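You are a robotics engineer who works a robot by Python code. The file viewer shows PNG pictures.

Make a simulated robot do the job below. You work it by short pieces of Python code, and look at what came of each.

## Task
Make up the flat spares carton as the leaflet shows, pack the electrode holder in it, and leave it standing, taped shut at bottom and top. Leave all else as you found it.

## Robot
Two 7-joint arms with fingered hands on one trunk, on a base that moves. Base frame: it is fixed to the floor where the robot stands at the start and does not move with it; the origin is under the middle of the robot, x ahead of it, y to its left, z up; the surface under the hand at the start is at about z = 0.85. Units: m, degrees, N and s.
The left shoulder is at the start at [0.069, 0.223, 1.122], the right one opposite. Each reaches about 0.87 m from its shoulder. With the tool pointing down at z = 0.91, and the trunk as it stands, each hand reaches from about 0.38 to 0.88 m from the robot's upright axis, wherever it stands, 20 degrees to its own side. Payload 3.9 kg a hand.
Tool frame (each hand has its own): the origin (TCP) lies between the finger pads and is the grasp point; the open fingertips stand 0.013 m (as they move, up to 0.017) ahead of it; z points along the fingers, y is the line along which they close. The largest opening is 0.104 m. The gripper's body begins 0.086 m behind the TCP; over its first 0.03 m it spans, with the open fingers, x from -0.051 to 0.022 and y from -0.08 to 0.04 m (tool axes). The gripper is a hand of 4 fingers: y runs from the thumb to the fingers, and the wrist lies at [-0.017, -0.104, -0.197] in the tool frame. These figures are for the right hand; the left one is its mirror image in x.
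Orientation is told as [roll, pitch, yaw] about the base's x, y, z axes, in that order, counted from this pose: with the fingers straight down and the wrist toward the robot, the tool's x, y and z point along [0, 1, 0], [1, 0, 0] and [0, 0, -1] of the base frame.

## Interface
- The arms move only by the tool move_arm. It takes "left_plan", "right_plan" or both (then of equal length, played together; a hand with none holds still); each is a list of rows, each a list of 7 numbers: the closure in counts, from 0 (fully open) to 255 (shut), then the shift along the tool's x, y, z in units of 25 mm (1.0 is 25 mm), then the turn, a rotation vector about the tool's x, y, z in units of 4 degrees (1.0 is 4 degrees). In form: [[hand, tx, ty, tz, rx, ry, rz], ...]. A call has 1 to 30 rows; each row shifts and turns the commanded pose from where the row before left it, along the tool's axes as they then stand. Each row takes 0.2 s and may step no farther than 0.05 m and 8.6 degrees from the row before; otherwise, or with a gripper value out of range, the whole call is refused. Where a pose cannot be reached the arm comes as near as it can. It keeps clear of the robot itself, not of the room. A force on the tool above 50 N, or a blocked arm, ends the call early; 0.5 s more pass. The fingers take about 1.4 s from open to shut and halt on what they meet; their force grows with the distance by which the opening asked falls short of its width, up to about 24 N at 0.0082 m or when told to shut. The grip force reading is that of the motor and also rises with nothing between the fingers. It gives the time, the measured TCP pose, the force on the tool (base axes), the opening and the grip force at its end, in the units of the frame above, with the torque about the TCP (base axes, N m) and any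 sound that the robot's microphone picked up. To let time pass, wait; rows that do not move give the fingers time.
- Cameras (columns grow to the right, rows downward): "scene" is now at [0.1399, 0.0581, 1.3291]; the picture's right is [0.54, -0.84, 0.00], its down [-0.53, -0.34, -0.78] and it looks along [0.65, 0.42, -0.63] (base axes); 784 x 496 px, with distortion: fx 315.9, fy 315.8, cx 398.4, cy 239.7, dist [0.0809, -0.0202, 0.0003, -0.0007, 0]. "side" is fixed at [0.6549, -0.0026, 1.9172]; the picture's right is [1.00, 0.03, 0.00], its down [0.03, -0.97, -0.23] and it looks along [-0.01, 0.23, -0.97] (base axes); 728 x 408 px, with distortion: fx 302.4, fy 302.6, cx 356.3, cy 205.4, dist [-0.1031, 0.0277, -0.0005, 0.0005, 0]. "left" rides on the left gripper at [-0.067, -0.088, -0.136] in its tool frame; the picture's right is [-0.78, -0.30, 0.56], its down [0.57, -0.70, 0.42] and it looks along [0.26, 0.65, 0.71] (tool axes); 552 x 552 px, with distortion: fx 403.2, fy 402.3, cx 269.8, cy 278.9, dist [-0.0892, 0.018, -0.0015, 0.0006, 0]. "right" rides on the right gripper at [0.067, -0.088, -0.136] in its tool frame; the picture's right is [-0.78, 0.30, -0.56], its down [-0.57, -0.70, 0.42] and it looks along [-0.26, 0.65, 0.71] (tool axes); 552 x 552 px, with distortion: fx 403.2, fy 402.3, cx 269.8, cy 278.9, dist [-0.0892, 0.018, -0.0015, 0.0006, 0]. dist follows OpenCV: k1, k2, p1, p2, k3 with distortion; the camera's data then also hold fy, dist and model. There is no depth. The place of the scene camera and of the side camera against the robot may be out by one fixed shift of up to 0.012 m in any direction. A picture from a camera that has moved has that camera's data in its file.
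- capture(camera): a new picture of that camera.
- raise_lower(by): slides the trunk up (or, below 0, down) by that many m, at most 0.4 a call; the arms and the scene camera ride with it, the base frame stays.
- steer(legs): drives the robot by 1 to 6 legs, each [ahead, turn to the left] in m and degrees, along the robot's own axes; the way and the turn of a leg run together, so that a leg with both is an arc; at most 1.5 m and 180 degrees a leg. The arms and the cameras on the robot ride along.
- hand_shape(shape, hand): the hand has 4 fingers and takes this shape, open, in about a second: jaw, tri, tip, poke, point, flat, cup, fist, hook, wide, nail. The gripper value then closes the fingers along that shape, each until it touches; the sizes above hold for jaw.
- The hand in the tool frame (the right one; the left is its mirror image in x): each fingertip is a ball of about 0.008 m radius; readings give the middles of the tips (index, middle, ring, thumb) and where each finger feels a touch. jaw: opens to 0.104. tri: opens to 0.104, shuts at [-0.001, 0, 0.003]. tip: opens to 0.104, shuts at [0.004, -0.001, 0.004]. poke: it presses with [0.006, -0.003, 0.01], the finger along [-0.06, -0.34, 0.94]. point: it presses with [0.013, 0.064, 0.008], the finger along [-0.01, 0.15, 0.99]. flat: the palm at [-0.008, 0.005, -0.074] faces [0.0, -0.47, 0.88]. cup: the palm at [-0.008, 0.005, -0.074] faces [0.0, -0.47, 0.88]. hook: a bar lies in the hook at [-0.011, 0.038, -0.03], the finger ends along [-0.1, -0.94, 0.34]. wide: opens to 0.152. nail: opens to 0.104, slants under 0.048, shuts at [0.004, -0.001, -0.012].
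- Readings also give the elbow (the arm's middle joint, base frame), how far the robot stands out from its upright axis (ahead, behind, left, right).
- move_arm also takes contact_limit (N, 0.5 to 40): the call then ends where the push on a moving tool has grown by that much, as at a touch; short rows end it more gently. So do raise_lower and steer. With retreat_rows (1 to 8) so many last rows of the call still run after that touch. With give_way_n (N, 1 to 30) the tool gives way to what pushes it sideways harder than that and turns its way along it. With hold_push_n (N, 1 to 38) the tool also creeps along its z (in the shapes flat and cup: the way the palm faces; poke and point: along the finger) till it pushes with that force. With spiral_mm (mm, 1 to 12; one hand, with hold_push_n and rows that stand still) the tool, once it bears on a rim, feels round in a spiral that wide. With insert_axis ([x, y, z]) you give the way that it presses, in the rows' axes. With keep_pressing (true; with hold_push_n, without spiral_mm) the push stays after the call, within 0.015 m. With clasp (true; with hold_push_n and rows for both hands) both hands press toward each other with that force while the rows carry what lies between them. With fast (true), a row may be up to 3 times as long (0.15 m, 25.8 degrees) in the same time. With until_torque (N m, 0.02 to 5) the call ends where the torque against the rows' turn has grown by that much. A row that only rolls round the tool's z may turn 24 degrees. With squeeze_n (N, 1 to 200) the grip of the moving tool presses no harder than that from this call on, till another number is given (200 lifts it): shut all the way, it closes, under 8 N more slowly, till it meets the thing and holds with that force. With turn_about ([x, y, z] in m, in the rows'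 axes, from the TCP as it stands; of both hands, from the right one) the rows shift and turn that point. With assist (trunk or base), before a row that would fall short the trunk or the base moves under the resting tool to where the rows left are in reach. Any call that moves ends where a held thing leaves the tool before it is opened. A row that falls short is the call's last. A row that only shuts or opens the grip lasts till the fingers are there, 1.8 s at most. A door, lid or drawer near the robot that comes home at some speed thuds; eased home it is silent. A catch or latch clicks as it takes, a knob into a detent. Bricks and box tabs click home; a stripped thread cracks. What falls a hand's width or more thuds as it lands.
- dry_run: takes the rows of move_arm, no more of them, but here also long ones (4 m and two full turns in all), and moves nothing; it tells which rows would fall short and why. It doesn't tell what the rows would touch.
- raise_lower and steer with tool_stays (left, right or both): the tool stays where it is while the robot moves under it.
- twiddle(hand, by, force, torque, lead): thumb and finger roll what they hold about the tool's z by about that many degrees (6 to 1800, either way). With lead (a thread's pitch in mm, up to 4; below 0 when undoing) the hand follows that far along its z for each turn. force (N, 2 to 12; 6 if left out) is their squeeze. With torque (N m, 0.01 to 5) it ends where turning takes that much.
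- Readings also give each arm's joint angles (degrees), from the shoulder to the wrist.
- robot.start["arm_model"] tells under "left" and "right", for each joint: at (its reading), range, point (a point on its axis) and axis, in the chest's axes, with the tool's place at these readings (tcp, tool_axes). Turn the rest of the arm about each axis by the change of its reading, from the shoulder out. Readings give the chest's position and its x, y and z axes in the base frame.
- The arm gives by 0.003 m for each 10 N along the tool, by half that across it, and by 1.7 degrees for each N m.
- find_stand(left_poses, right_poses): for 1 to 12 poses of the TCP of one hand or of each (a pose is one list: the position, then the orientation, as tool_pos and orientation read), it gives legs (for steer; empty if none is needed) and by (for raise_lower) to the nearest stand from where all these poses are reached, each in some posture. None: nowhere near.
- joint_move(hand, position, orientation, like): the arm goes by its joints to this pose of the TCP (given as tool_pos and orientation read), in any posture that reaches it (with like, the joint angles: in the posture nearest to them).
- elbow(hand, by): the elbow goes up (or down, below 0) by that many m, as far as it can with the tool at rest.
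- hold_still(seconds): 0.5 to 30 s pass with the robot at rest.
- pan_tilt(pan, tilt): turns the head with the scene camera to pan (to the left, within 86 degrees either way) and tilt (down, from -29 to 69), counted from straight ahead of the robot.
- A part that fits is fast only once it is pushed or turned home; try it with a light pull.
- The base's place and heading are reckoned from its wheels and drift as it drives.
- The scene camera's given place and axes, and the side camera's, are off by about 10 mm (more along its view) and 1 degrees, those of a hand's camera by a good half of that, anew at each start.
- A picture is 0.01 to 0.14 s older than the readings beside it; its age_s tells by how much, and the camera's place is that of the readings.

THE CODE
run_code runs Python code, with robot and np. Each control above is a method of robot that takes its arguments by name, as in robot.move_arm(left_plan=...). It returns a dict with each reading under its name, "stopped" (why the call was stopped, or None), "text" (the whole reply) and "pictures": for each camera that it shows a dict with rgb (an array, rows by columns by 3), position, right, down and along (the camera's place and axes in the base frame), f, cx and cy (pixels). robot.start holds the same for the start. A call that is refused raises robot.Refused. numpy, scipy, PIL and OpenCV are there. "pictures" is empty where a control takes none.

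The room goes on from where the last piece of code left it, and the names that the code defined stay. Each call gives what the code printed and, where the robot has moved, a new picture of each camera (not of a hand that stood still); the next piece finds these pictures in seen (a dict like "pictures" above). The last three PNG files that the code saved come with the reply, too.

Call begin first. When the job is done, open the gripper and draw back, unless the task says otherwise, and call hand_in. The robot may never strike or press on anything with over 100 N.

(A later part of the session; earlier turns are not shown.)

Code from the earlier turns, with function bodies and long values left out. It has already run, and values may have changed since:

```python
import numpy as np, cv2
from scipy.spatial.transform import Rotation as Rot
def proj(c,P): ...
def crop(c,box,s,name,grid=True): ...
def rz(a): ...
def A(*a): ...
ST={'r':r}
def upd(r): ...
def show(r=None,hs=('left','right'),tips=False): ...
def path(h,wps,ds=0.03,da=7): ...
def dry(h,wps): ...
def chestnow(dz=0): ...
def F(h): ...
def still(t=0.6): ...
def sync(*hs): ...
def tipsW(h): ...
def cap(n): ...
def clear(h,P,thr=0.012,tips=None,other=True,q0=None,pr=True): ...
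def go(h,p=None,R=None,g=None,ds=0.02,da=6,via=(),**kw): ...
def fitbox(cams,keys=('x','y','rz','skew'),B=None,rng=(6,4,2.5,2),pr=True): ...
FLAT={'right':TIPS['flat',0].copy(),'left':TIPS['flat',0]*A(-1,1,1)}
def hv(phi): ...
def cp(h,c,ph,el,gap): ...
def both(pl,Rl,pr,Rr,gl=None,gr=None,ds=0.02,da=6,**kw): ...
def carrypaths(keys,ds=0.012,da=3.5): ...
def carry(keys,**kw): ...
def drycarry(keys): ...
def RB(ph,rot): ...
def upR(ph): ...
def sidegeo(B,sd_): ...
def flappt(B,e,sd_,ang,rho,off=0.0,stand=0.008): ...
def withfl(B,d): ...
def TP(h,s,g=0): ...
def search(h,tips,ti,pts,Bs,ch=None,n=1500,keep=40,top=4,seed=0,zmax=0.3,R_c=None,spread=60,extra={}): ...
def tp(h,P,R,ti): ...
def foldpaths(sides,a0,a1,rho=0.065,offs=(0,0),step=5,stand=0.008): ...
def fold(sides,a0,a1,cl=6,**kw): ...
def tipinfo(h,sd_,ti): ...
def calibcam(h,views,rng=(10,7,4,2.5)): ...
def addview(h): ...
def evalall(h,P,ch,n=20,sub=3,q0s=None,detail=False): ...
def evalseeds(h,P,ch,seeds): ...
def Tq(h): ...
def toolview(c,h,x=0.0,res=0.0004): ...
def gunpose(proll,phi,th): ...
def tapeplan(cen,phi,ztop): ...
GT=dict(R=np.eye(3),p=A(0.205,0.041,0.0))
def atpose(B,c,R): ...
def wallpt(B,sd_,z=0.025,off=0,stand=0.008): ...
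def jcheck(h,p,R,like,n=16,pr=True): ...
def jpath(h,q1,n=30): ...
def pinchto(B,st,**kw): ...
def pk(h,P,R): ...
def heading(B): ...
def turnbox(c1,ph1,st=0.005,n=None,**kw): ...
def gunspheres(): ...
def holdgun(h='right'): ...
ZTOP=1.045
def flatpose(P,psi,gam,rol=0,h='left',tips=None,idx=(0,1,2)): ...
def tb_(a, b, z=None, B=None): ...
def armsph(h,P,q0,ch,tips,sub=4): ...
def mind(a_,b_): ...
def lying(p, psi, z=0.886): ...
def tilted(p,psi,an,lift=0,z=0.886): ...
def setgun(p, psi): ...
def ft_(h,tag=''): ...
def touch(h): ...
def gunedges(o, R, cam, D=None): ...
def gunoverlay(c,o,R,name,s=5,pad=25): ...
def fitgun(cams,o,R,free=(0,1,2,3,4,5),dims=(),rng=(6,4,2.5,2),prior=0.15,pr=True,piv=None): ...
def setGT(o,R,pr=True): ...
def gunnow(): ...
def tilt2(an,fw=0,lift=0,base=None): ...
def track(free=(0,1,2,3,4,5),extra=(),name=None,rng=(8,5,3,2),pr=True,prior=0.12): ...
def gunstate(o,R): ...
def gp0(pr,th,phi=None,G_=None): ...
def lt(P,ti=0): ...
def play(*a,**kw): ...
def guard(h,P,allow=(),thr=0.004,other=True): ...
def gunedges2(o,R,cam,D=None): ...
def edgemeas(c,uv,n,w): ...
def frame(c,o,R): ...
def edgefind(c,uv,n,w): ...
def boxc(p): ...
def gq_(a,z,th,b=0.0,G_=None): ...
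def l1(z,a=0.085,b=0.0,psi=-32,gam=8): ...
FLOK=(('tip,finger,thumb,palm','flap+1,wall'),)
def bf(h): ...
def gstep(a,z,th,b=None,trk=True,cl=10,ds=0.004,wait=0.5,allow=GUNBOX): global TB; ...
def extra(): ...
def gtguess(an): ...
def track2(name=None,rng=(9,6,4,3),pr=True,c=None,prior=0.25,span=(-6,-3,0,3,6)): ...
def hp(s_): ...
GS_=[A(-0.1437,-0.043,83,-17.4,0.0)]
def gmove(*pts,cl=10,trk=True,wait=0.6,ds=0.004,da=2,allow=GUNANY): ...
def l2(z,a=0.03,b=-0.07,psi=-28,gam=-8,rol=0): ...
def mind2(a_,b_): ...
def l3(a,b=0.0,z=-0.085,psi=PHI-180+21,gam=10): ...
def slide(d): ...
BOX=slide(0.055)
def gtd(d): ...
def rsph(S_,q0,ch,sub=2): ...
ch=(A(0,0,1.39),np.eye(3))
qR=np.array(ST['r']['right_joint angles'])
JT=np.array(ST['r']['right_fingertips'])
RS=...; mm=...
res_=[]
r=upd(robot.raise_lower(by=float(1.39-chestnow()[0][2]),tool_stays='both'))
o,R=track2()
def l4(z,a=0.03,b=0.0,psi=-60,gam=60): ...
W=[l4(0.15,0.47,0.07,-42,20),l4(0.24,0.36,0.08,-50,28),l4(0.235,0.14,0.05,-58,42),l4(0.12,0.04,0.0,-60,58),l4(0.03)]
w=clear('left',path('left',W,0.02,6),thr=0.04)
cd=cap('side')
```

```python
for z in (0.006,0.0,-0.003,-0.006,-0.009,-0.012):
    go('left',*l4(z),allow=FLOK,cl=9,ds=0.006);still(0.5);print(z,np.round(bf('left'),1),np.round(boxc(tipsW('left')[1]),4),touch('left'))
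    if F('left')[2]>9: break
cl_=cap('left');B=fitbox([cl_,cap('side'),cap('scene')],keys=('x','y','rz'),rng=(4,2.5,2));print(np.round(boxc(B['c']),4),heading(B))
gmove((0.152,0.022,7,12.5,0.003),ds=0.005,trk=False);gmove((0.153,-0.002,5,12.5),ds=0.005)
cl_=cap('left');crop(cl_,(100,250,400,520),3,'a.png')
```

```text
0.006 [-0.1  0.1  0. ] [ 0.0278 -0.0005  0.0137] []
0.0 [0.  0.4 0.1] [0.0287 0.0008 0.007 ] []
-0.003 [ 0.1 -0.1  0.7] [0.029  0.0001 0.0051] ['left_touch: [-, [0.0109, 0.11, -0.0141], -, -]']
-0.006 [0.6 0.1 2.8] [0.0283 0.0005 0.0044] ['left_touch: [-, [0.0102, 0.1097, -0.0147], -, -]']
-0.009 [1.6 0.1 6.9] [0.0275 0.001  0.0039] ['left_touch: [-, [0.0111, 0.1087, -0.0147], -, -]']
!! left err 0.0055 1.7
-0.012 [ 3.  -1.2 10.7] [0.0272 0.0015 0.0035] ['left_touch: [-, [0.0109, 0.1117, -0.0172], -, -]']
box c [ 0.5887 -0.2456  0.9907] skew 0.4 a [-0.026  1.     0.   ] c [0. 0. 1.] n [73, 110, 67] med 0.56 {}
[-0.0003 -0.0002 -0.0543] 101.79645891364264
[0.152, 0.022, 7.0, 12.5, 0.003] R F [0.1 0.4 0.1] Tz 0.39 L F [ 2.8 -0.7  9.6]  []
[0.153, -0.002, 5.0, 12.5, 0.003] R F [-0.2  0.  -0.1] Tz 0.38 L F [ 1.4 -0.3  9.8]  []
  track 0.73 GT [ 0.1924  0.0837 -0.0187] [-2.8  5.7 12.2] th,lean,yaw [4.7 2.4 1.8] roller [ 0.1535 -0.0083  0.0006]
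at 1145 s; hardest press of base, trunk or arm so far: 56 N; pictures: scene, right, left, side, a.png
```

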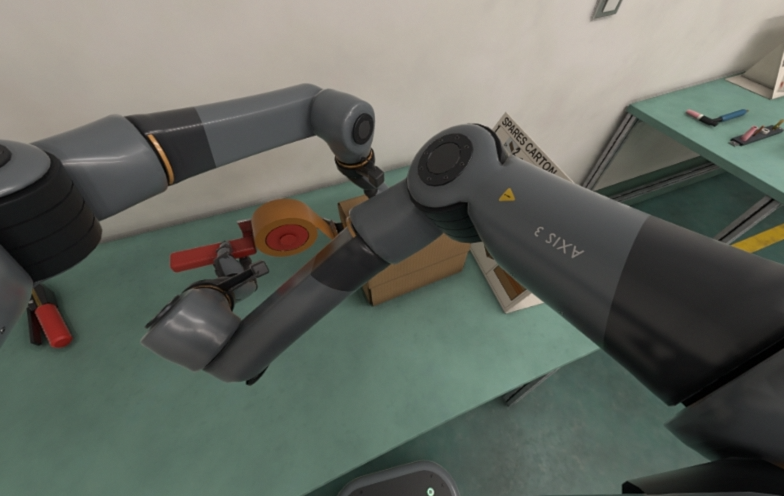

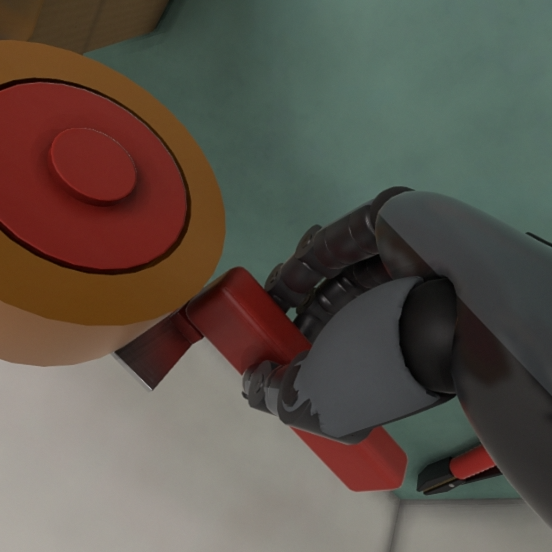

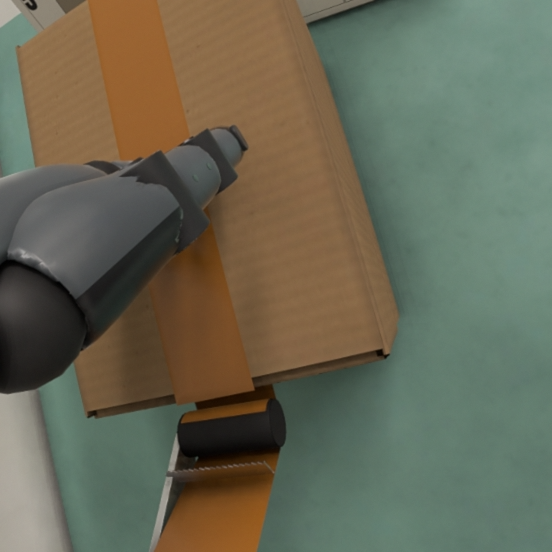

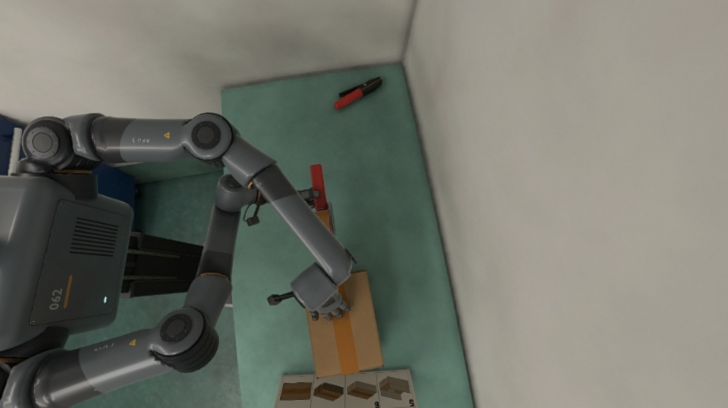

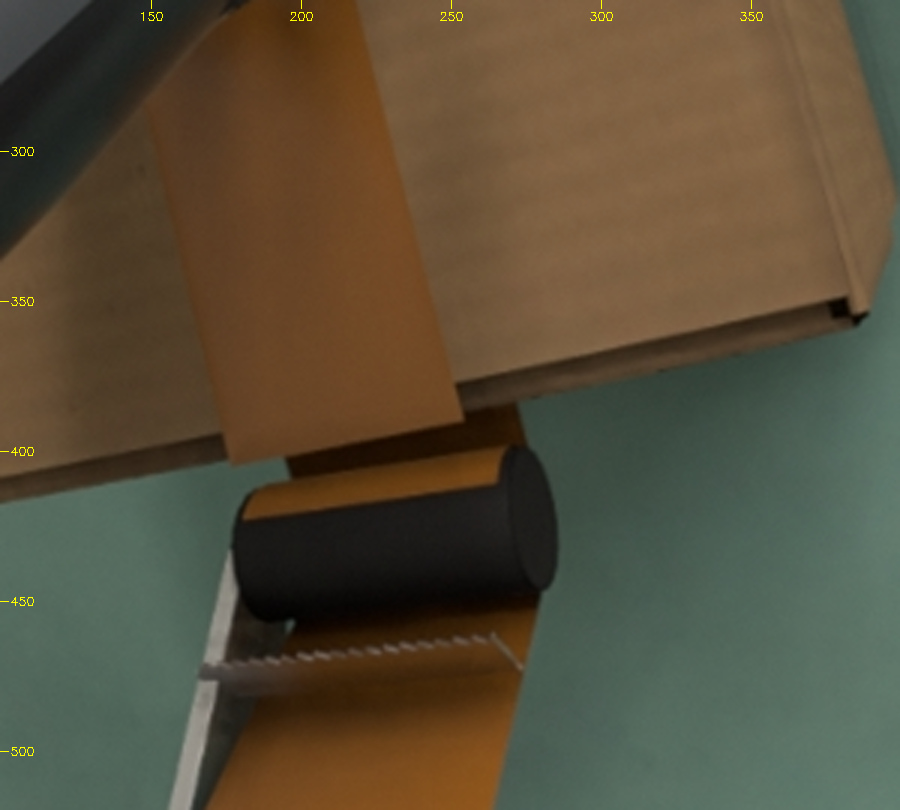

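```python
def gtd(d):
    pv=A(0,0.009,0);Q=rz(d-12.2);return dict(p=pv+Q@(A(0.1924,0.0837,-0.0175)-pv),R=Q@Rot.from_rotvec(np.radians([-2.5,5.4,12.2])).as_matrix())
def gtguess(an): return gtd(an)
GS_[0]=A(0.1535,0.0006,4.7,12.2,-0.006)
gmove((0.150,-0.008,4,12.5,0.0),trk=False)
gmove((0.1445,-0.008,4,13.5))
for d in (16,19):
    f=gmove((0.1445,-0.008,4,d))
    if f[0]>4.2: break
cl_=cap('left');crop(cl_,(100,250,400,520),3,'a.png')
```

```text
[0.15, -0.008, 4.0, 12.5, 0.0] R F [ 0.   0.2 -0.1] Tz 0.36 L F [ 1.9 -0.8 10.1]  []
[0.1445, -0.008, 4.0, 13.5, 0.0] R F [ 4.  -0.3  0.9] Tz 0.57 L F [ 0.7 -0.   8.7]  ['heard: rip']
  track 0.79 GT [ 0.1876  0.0934 -0.0109] [ 1.6  5.  15. ] th,lean,yaw [ 6.2 -4.  -0.7] roller [ 0.1499  0.0063 -0.016 ]
[0.1445, -0.008, 4.0, 16.0, 0.0] R F [ 5.7 -0.4  0. ] Tz 0.73 L F [-0.4  0.4  9.1]  []
  track 0.76 GT [ 0.1839  0.1031 -0.0114] [ 1.5  5.2 17.7] th,lean,yaw [ 6.4 -3.7 -0.5] roller [ 0.1493  0.0062 -0.018 ]
at 1149 s; hardest press of base, trunk or arm so far: 56 N; pictures: scene, right, side, a.png
```

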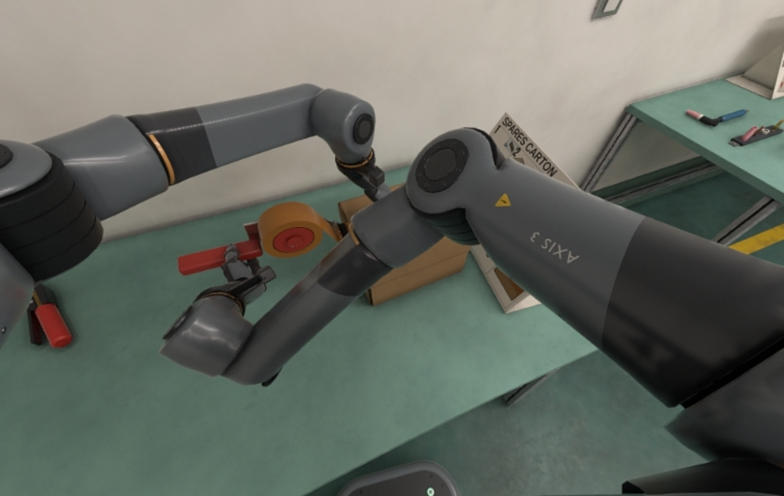

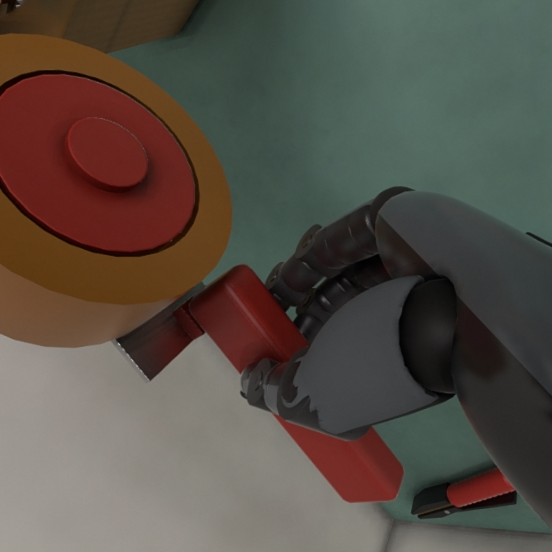

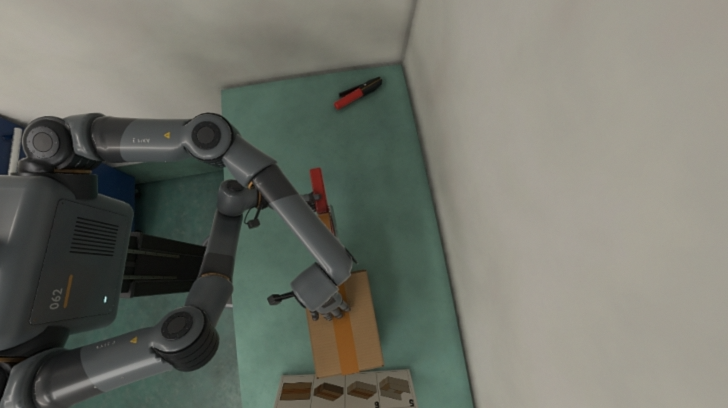

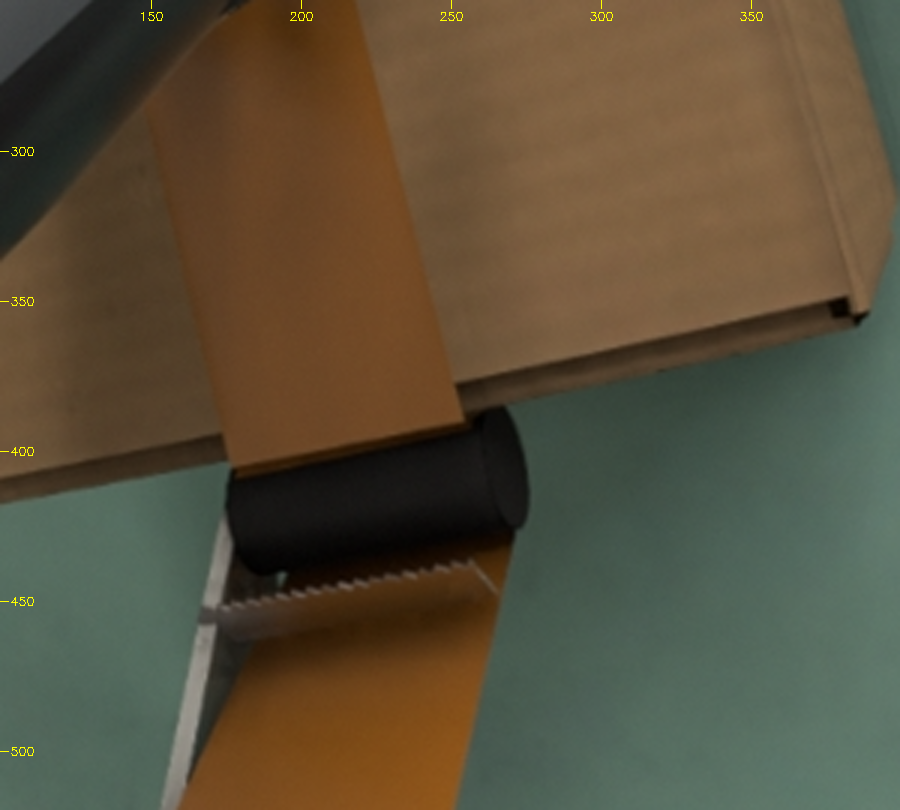

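```python
f=gmove((0.1445,-0.030,4,16.0),ds=0.003)
if f[0]<4.6: f=gmove((0.1440,-0.031,4,17.5),trk=False)
f=gmove((GS_[0][0],-0.056,4,GS_[0][3]),ds=0.003)
cl_=cap('left');crop(cl_,(100,250,400,520),3,'a.png')
```

```text
[0.1445, -0.03, 4.0, 16.0, 0.0] R F [6.3 0.1 0.3] Tz 0.62 L F [-0.4  0.1  8.7]  ['heard: rip']
  track 0.77 GT [ 0.1849  0.0998 -0.0103] [ 1.7  5.3 16.5] th,lean,yaw [ 5.2 -4.  -0.7] roller [ 0.1501  0.0061 -0.0335]
[0.1445, -0.056, 4.0, 16.0, 0.0] R F [ 6.1 -0.1  0.5] Tz 0.64 L F [-0.3 -0.1  9.2]  ['heard: rip']
  track 0.80 GT [ 0.1837  0.0996 -0.0109] [ 1.7  5.3 16.9] th,lean,yaw [ 5.5 -4.  -0.5] roller [ 0.1497  0.0058 -0.0627]
at 1155 s; hardest press of base, trunk or arm so far: 56 N; pictures: scene, right, side, a.png
```

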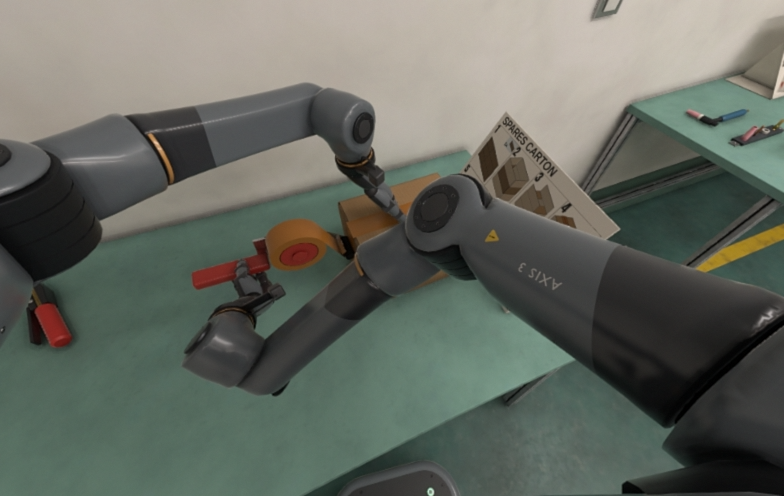

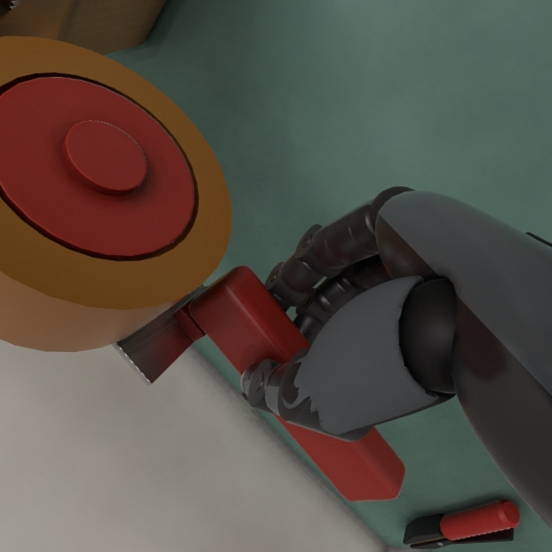

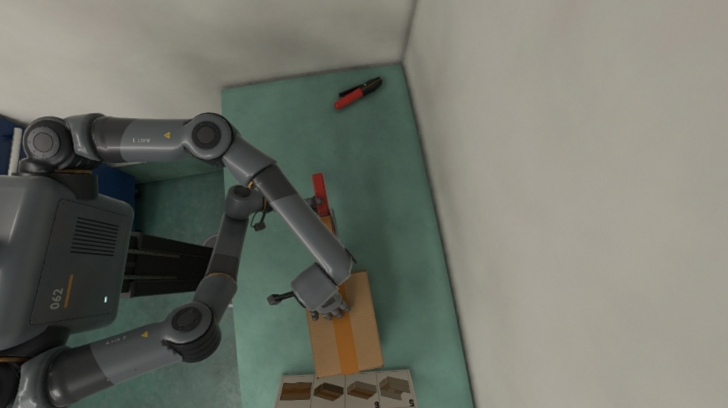

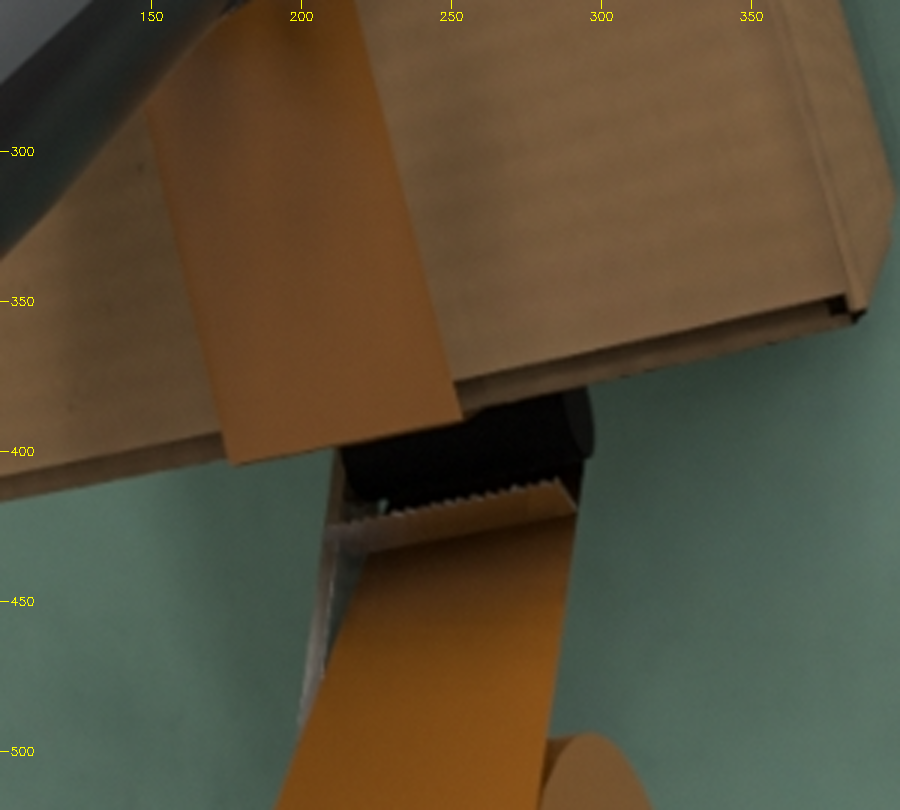

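```python
f=gmove((0.1445,-0.062,4,16),ds=0.003,trk=False)
def gtd(d):
    pv=A(0,0.009,0);Q=rz(d-16.9);return dict(p=pv+Q@(A(0.1837,0.0996,-0.0109)-pv),R=Q@Rot.from_rotvec(np.radians([1.0,5.3,16.9])).as_matrix())
GS_[0]=A(0.1490,-0.068,5.5,17.2,0.005)
for th in (20,33,43):
    f=gmove((0.1490,-0.068,th,17.2,0.003),ds=0.006,da=2)
cl_=cap('left');crop(cl_,(100,250,400,520),3,'a.png')
```

```text
[0.1445, -0.062, 4.0, 16.0, 0.0] R F [ 6.  -0.4  0.7] Tz 0.63 L F [ 0.2 -0.3  8.8]  []
[0.149, -0.068, 20.0, 17.2, 0.003] R F [2.8 0.  0.1] Tz 0.61 L F [-0.6  0.1  9.8]  []
  track 0.76 GT [ 0.1829  0.1056 -0.0081] [ 1.3  4.7 18.6] th,lean,yaw [21.6 -0.5 -0.7] roller [ 0.1498  0.0055 -0.0748]
[0.149, -0.068, 33.0, 17.2, 0.003] R F [ 1.3 -0.4  0. ] Tz 0.59 L F [ 1.  -0.1  9.4]  []
  track 0.75 GT [ 0.182   0.1074 -0.0092] [ 1.7  4.7 18.6] th,lean,yaw [34.2 -0.5 -0.8] roller [ 0.1509  0.0048 -0.0736]
[0.149, -0.068, 43.0, 17.2, 0.003] R F [1.2 0.4 0.5] Tz 0.53 L F [0.6 0.2 9. ]  []
  track 0.74 GT [ 0.1826  0.1068 -0.008 ] [ 1.9  4.8 18.7] th,lean,yaw [44.1 -0.7 -0. ] roller [ 0.1508  0.004  -0.0718]
at 1165 s; hardest press of base, trunk or arm so far: 56 N; pictures: scene, right, side, a.png
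```

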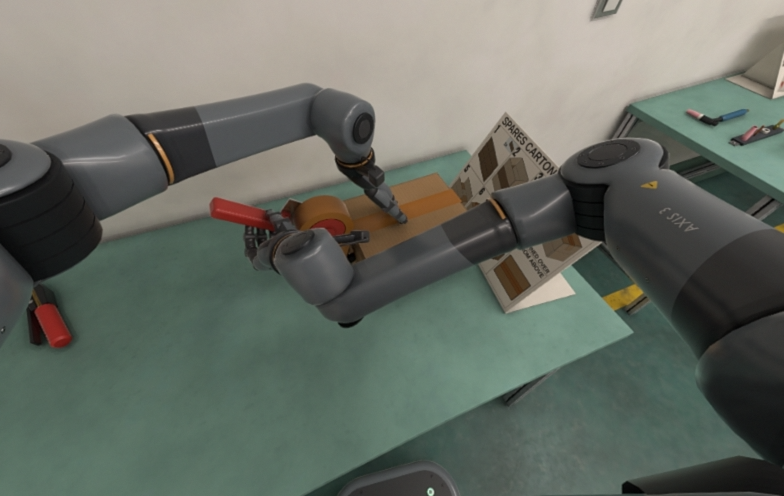

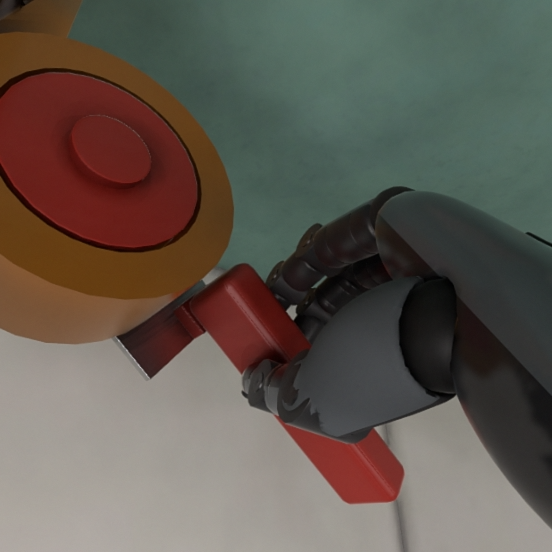

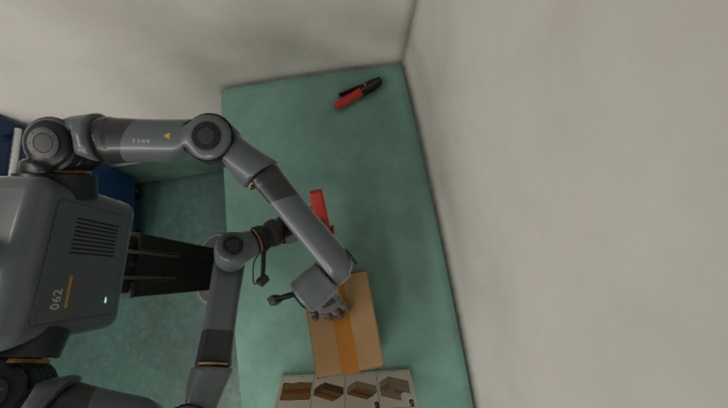

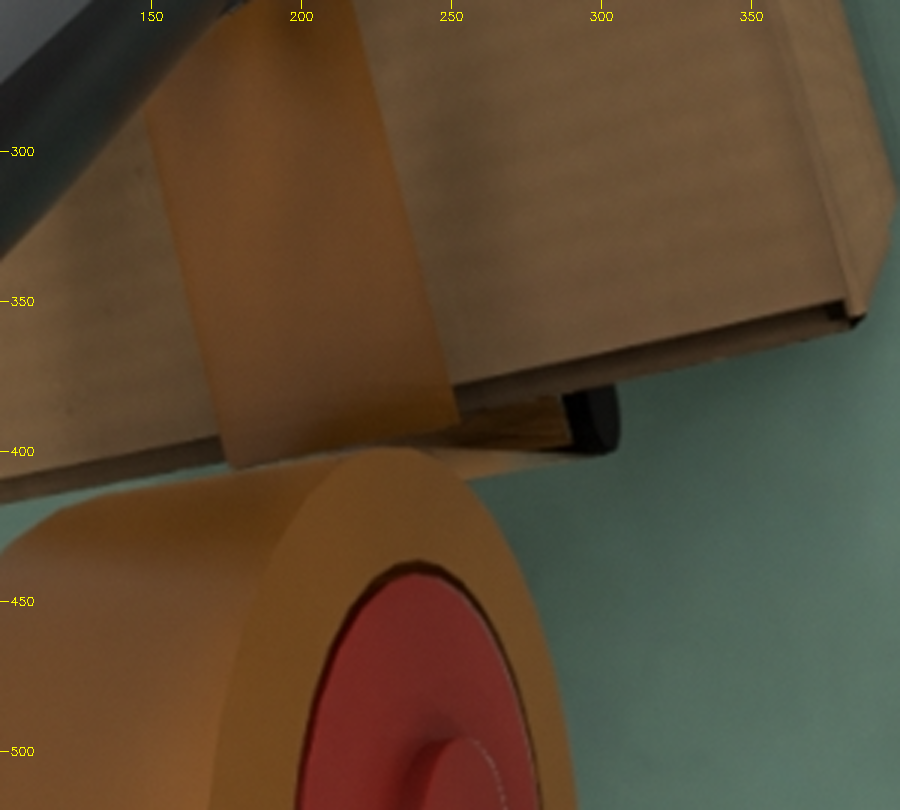

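```python
for a_,th,d in ((0.1495,47,18.5),(0.150,51,19.5),(0.151,55,20.5)):
    f=gmove((a_,-0.069,th,d,0.003),ds=0.004,da=1.5,wait=1.0)
cl_=cap('left');crop(cl_,(100,250,400,520),3,'a.png')
```

```text
[0.1495, -0.069, 47.0, 18.5, 0.003] R F [ 2.5 -0.1  0.5] Tz 0.59 L F [-0.1  0.3  8.6]  []
  track 0.75 GT [ 0.1813  0.1086 -0.0084] [ 2.2  4.9 19.3] th,lean,yaw [47.7 -1.2  0.2] roller [ 0.1508  0.0036 -0.0725]
[0.15, -0.069, 51.0, 19.5, 0.003] R F [ 5.9 -0.7  2.7] Tz 0.71 L F [-1.4  0.8  7.9]  []
  track 0.71 GT [ 0.1794  0.1127 -0.0108] [ 1.7  4.9 20. ] th,lean,yaw [51.9 -0.6 -0.3] roller [ 0.156   0.0015 -0.0713]
!! right err 0.0057 0.9
[0.151, -0.069, 55.0, 20.5, 0.003] R F [ 8.4 -1.5  5.2] Tz 0.85 L F [-2.2  1.1  7.4]  []
  track 0.72 GT [ 0.1769  0.1145 -0.0084] [ 1.9  4.7 21.4] th,lean,yaw [56.6 -1.2 -0.2] roller [ 0.1599  0.0033 -0.0693]
at 1172 s; hardest press of base, trunk or arm so far: 56 N; pictures: scene, right, left, side, a.png
```

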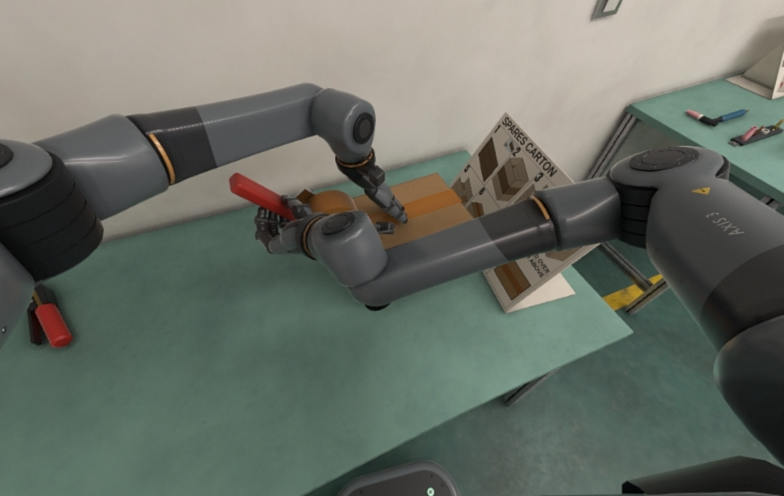

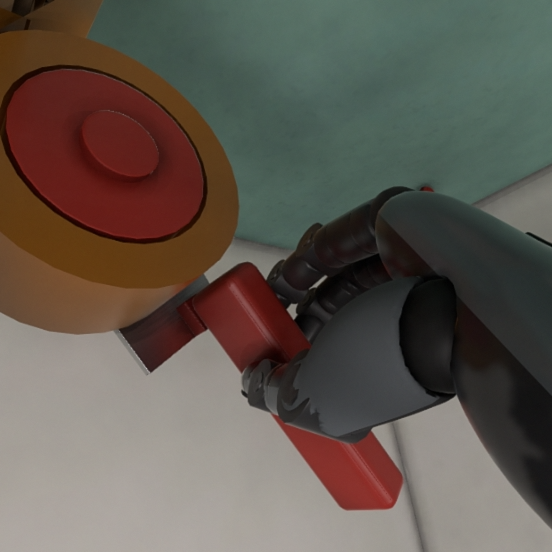

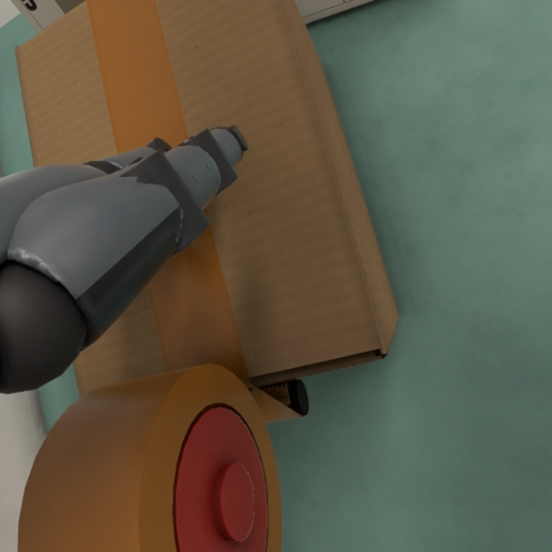

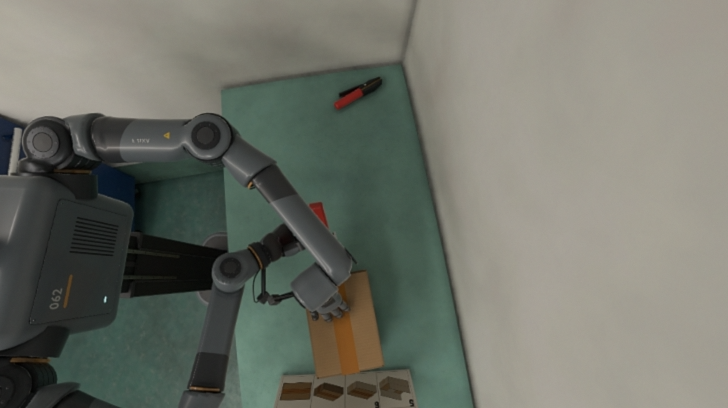

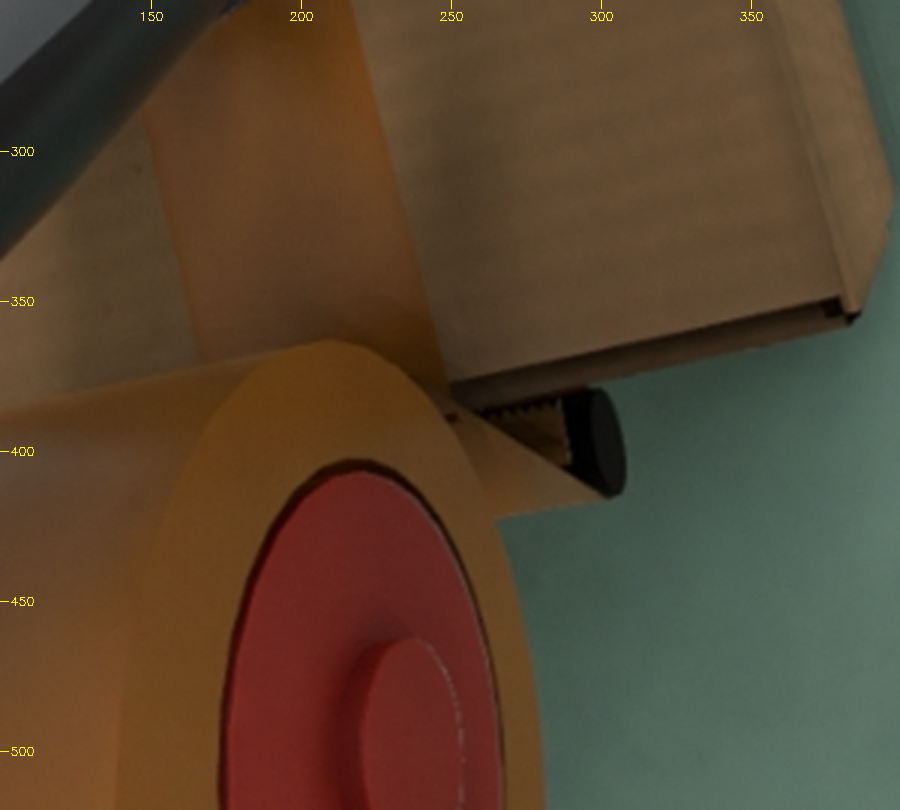

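```python
gmove((0.151,-0.069,47,17,0.003),(0.153,-0.069,30,15),ds=0.005,da=2,trk=False)
gmove((0.172,-0.069,22,13),ds=0.004,da=2)
cl_=cap('left');crop(cl_,(130,300,400,540),4,'a.png');cs=cap('scene');crop(cs,(270,190,390,290),8,'b.png')
```

```text
[0.153, -0.069, 30.0, 15.0, 0.003] R F [-0.3 -0.   0.1] Tz 0.35 L F [ 1.2 -0.2  9.5]  []
[0.172, -0.069, 22.0, 13.0, 0.003] R F [-0.1 -0.1  0.6] Tz 0.35 L F [ 2.7 -1.1  7.6]  []
  track 0.78 GT [ 0.1844  0.1016 -0.0135] [ 2.3  6.6 17.4] th,lean,yaw [26.2 -0.3  1.5] roller [ 0.1789 -0.0033 -0.0842]
at 1181 s; hardest press of base, trunk or arm so far: 56 N; pictures: scene, right, side, a.png, b.png
```

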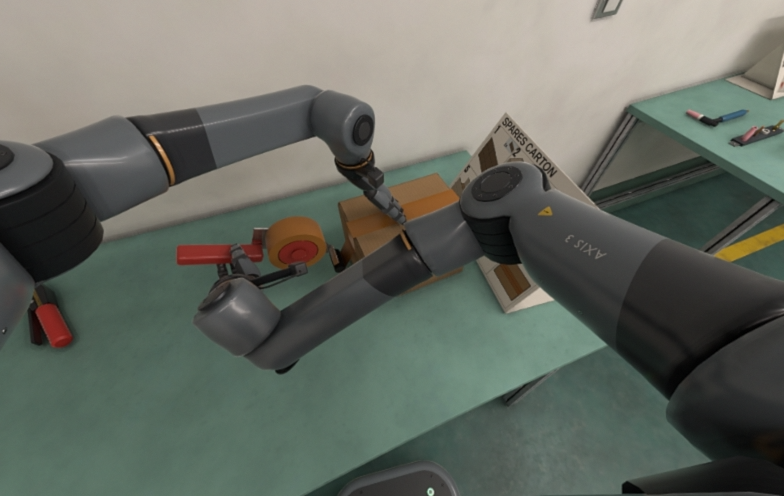

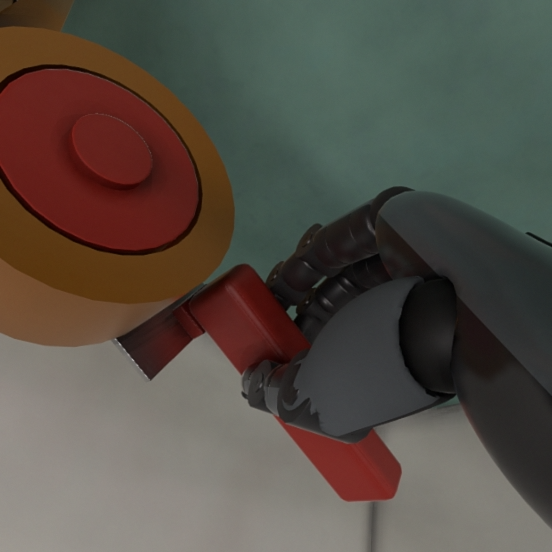

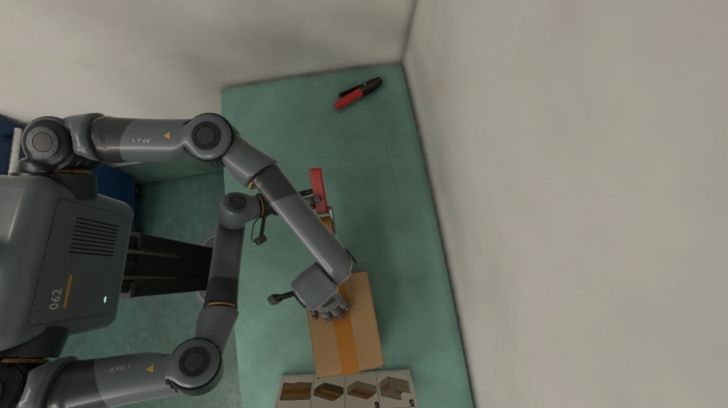

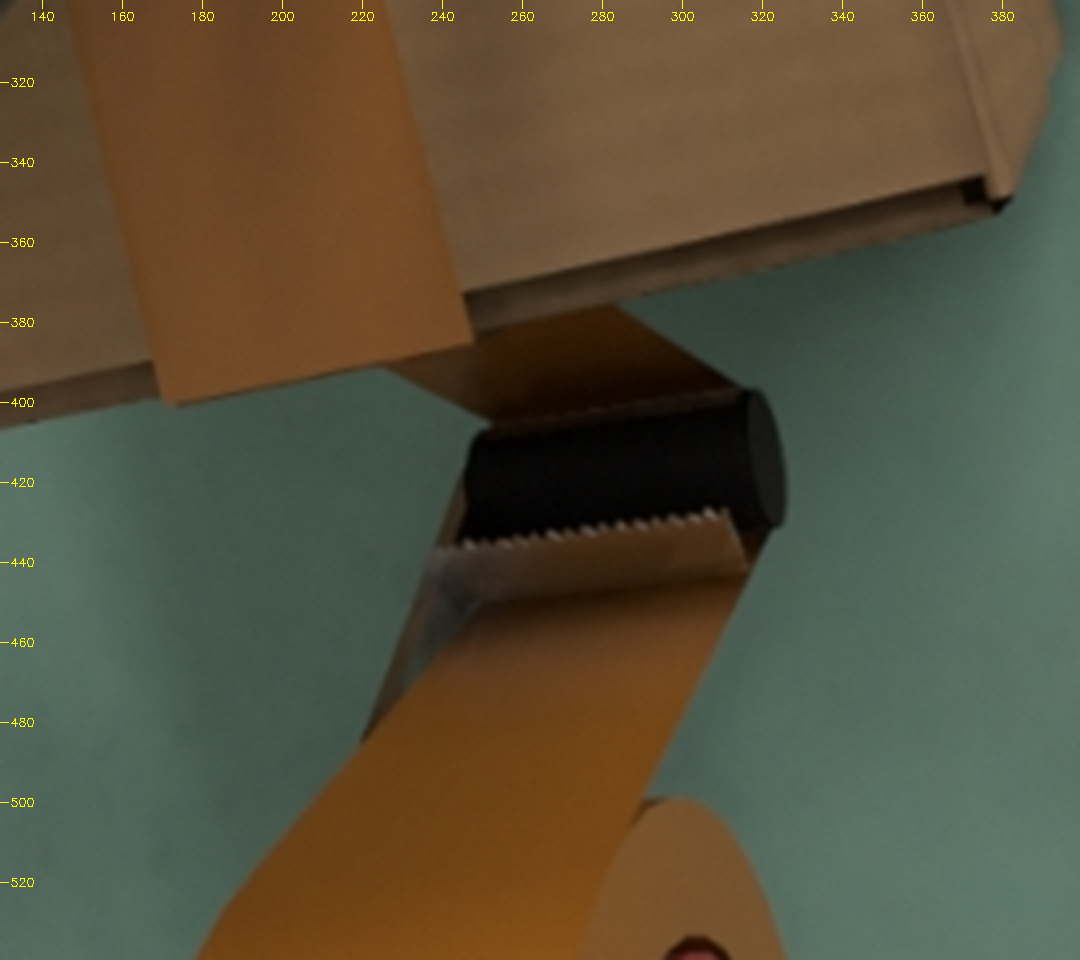

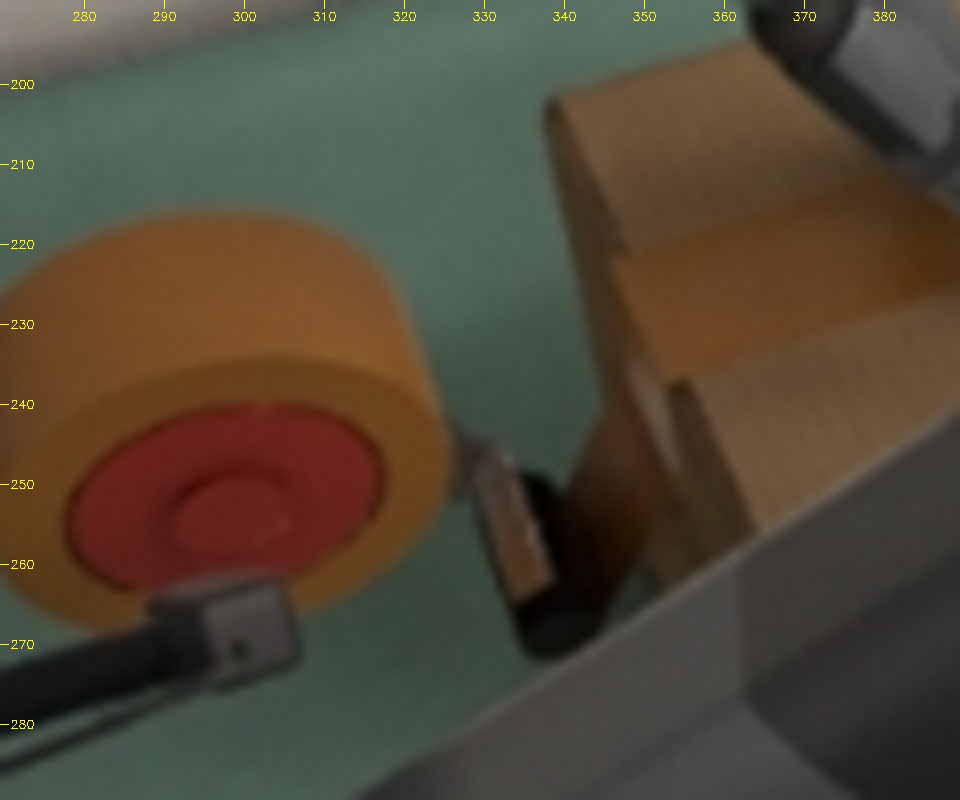

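```python
B=fitbox([cl_,cap('side'),cs],keys=('x','y','rz'),rng=(4,2.5,2));print(np.round(boxc(B['c']),4),heading(B));BOX=B;PHI=heading(BOX)
for z in (0,-0.02,-0.04,-0.06): print(z,[np.round(proj(cs,tb_(0.134,b_,ZTOP+z))[0],1).tolist() for b_ in (-0.024,0.024)])
def gtd(d):
    pv=A(0,0.009,0);Q=rz(d-17.4);return dict(p=pv+Q@(A(0.1844,0.1016,-0.0125)-pv),R=Q@Rot.from_rotvec(np.radians([2.0,6.0,17.4])).as_matrix())
o,R=track2();GS_[0]=A(*boxc(o)[[0,2]],gunstate(o,R)[0],17.4,boxc(o)[1])
gmove((0.158,-0.052,35,17,0.0),ds=0.005,da=2)
gmove((0.150,-0.052,42,17.5),ds=0.003,da=2)
```

```text
box c [ 0.5902 -0.2428  0.9907] skew 0.4 a [-0.025  1.     0.   ] c [0. 0. 1.] n [78, 108, 51] med 0.58 {}
[ 0.0024  0.0014 -0.0543] 101.7427168378165
0 [[351.7, 237.3], [344.7, 221.7]]
-0.02 [[352.8, 243.0], [345.9, 227.6]]
-0.04 [[353.8, 248.5], [347.1, 233.2]]
-0.06 [[354.8, 253.8], [348.1, 238.6]]
  track 0.78 GT [ 0.1844  0.1015 -0.0136] [ 2.3  6.6 17.3] th,lean,yaw [26.2 -0.3  1.6] roller [ 0.1765 -0.0044 -0.0842]
[0.158, -0.052, 35.0, 17.0, 0.0] R F [ 0.2  0.3 -0.1] Tz 0.34 L F [-1.8  0.4  8.2]  []
  track 0.77 GT [ 0.1834  0.1022 -0.0143] [ 2.4  6.6 17.2] th,lean,yaw [34.9  0.   1. ] roller [ 0.1574 -0.0063 -0.0525]
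[0.15, -0.052, 42.0, 17.5, 0.0] R F [-0.1  0.1  0. ] Tz 0.33 L F [-1.6  0.5  8.6]  []
  track 0.78 GT [ 0.1847  0.1022 -0.014 ] [ 2.4  6.6 17.3] th,lean,yaw [41.5  0.1  0.9] roller [ 0.1476 -0.005  -0.0519]
at 1189 s; hardest press of base, trunk or arm so far: 56 N; pictures: scene, right, left, side
```

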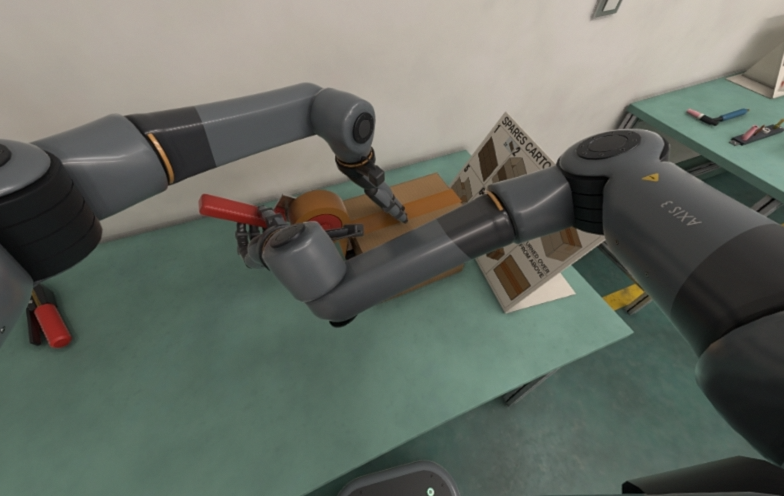

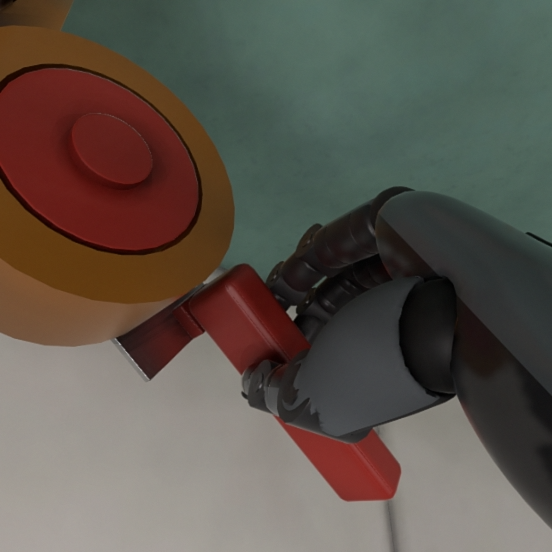

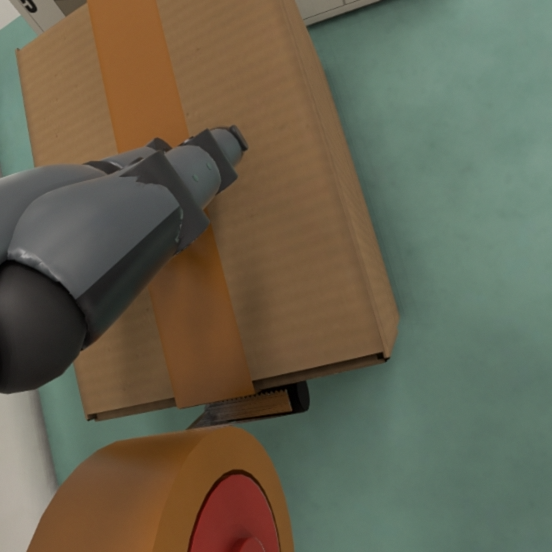

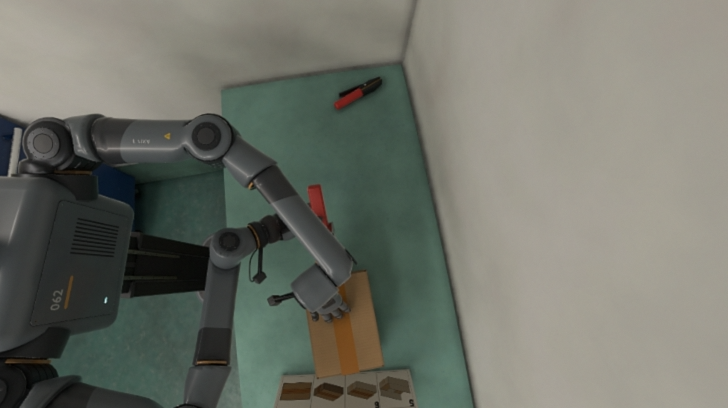

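```python
for a_,th,d in ((0.147,46,19),(0.147,49,20),(0.148,52,21),(0.149,55,22)):
    f=gmove((a_,-0.051,th,d,0.003),ds=0.004,da=1.5,wait=1.0)
    if np.linalg.norm(f)>7: break
cl_=cap('left');crop(cl_,(130,300,400,540),4,'a.png')
```

```text
[0.147, -0.051, 46.0, 19.0, 0.003] R F [ 1.1 -0.1  0.1] Tz 0.45 L F [-1.5  0.7  8.7]  []
  track 0.72 GT [ 0.1806  0.1114 -0.0142] [ 2.4  6.8 19.8] th,lean,yaw [46.5  0.4  0.8] roller [ 0.1484 -0.0019 -0.0542]
Traceback (most recent call last):
  File "code141", line 12, in gmove
    r=run('right',P,allow=allow,cl=cl);ex=extra();still(wait);GS_[0]=s0
  File "code40", line 20, in run
    guard(h,P,allow)
    ~~~~~^^^^^^^^^^^
  File "code127", line 10, in guard
    _guard(h,P,allow,thr,other)
    ~~~~~~^^^^^^^^^^^^^^^^^^^^^
  File "code40", line 14, in guard
    if bad: raise Unsafe(str((h,len(P),bad)))
            ^^^^^^^^^^^^^^^^^^^^^^^^^^^^^^^^^
Unsafe: ('right', 3, {('camera', 'other arm'): (-0.004, 2)})
at 1191 s; hardest press of base, trunk or arm so far: 56 N; pictures: scene, right, side
```

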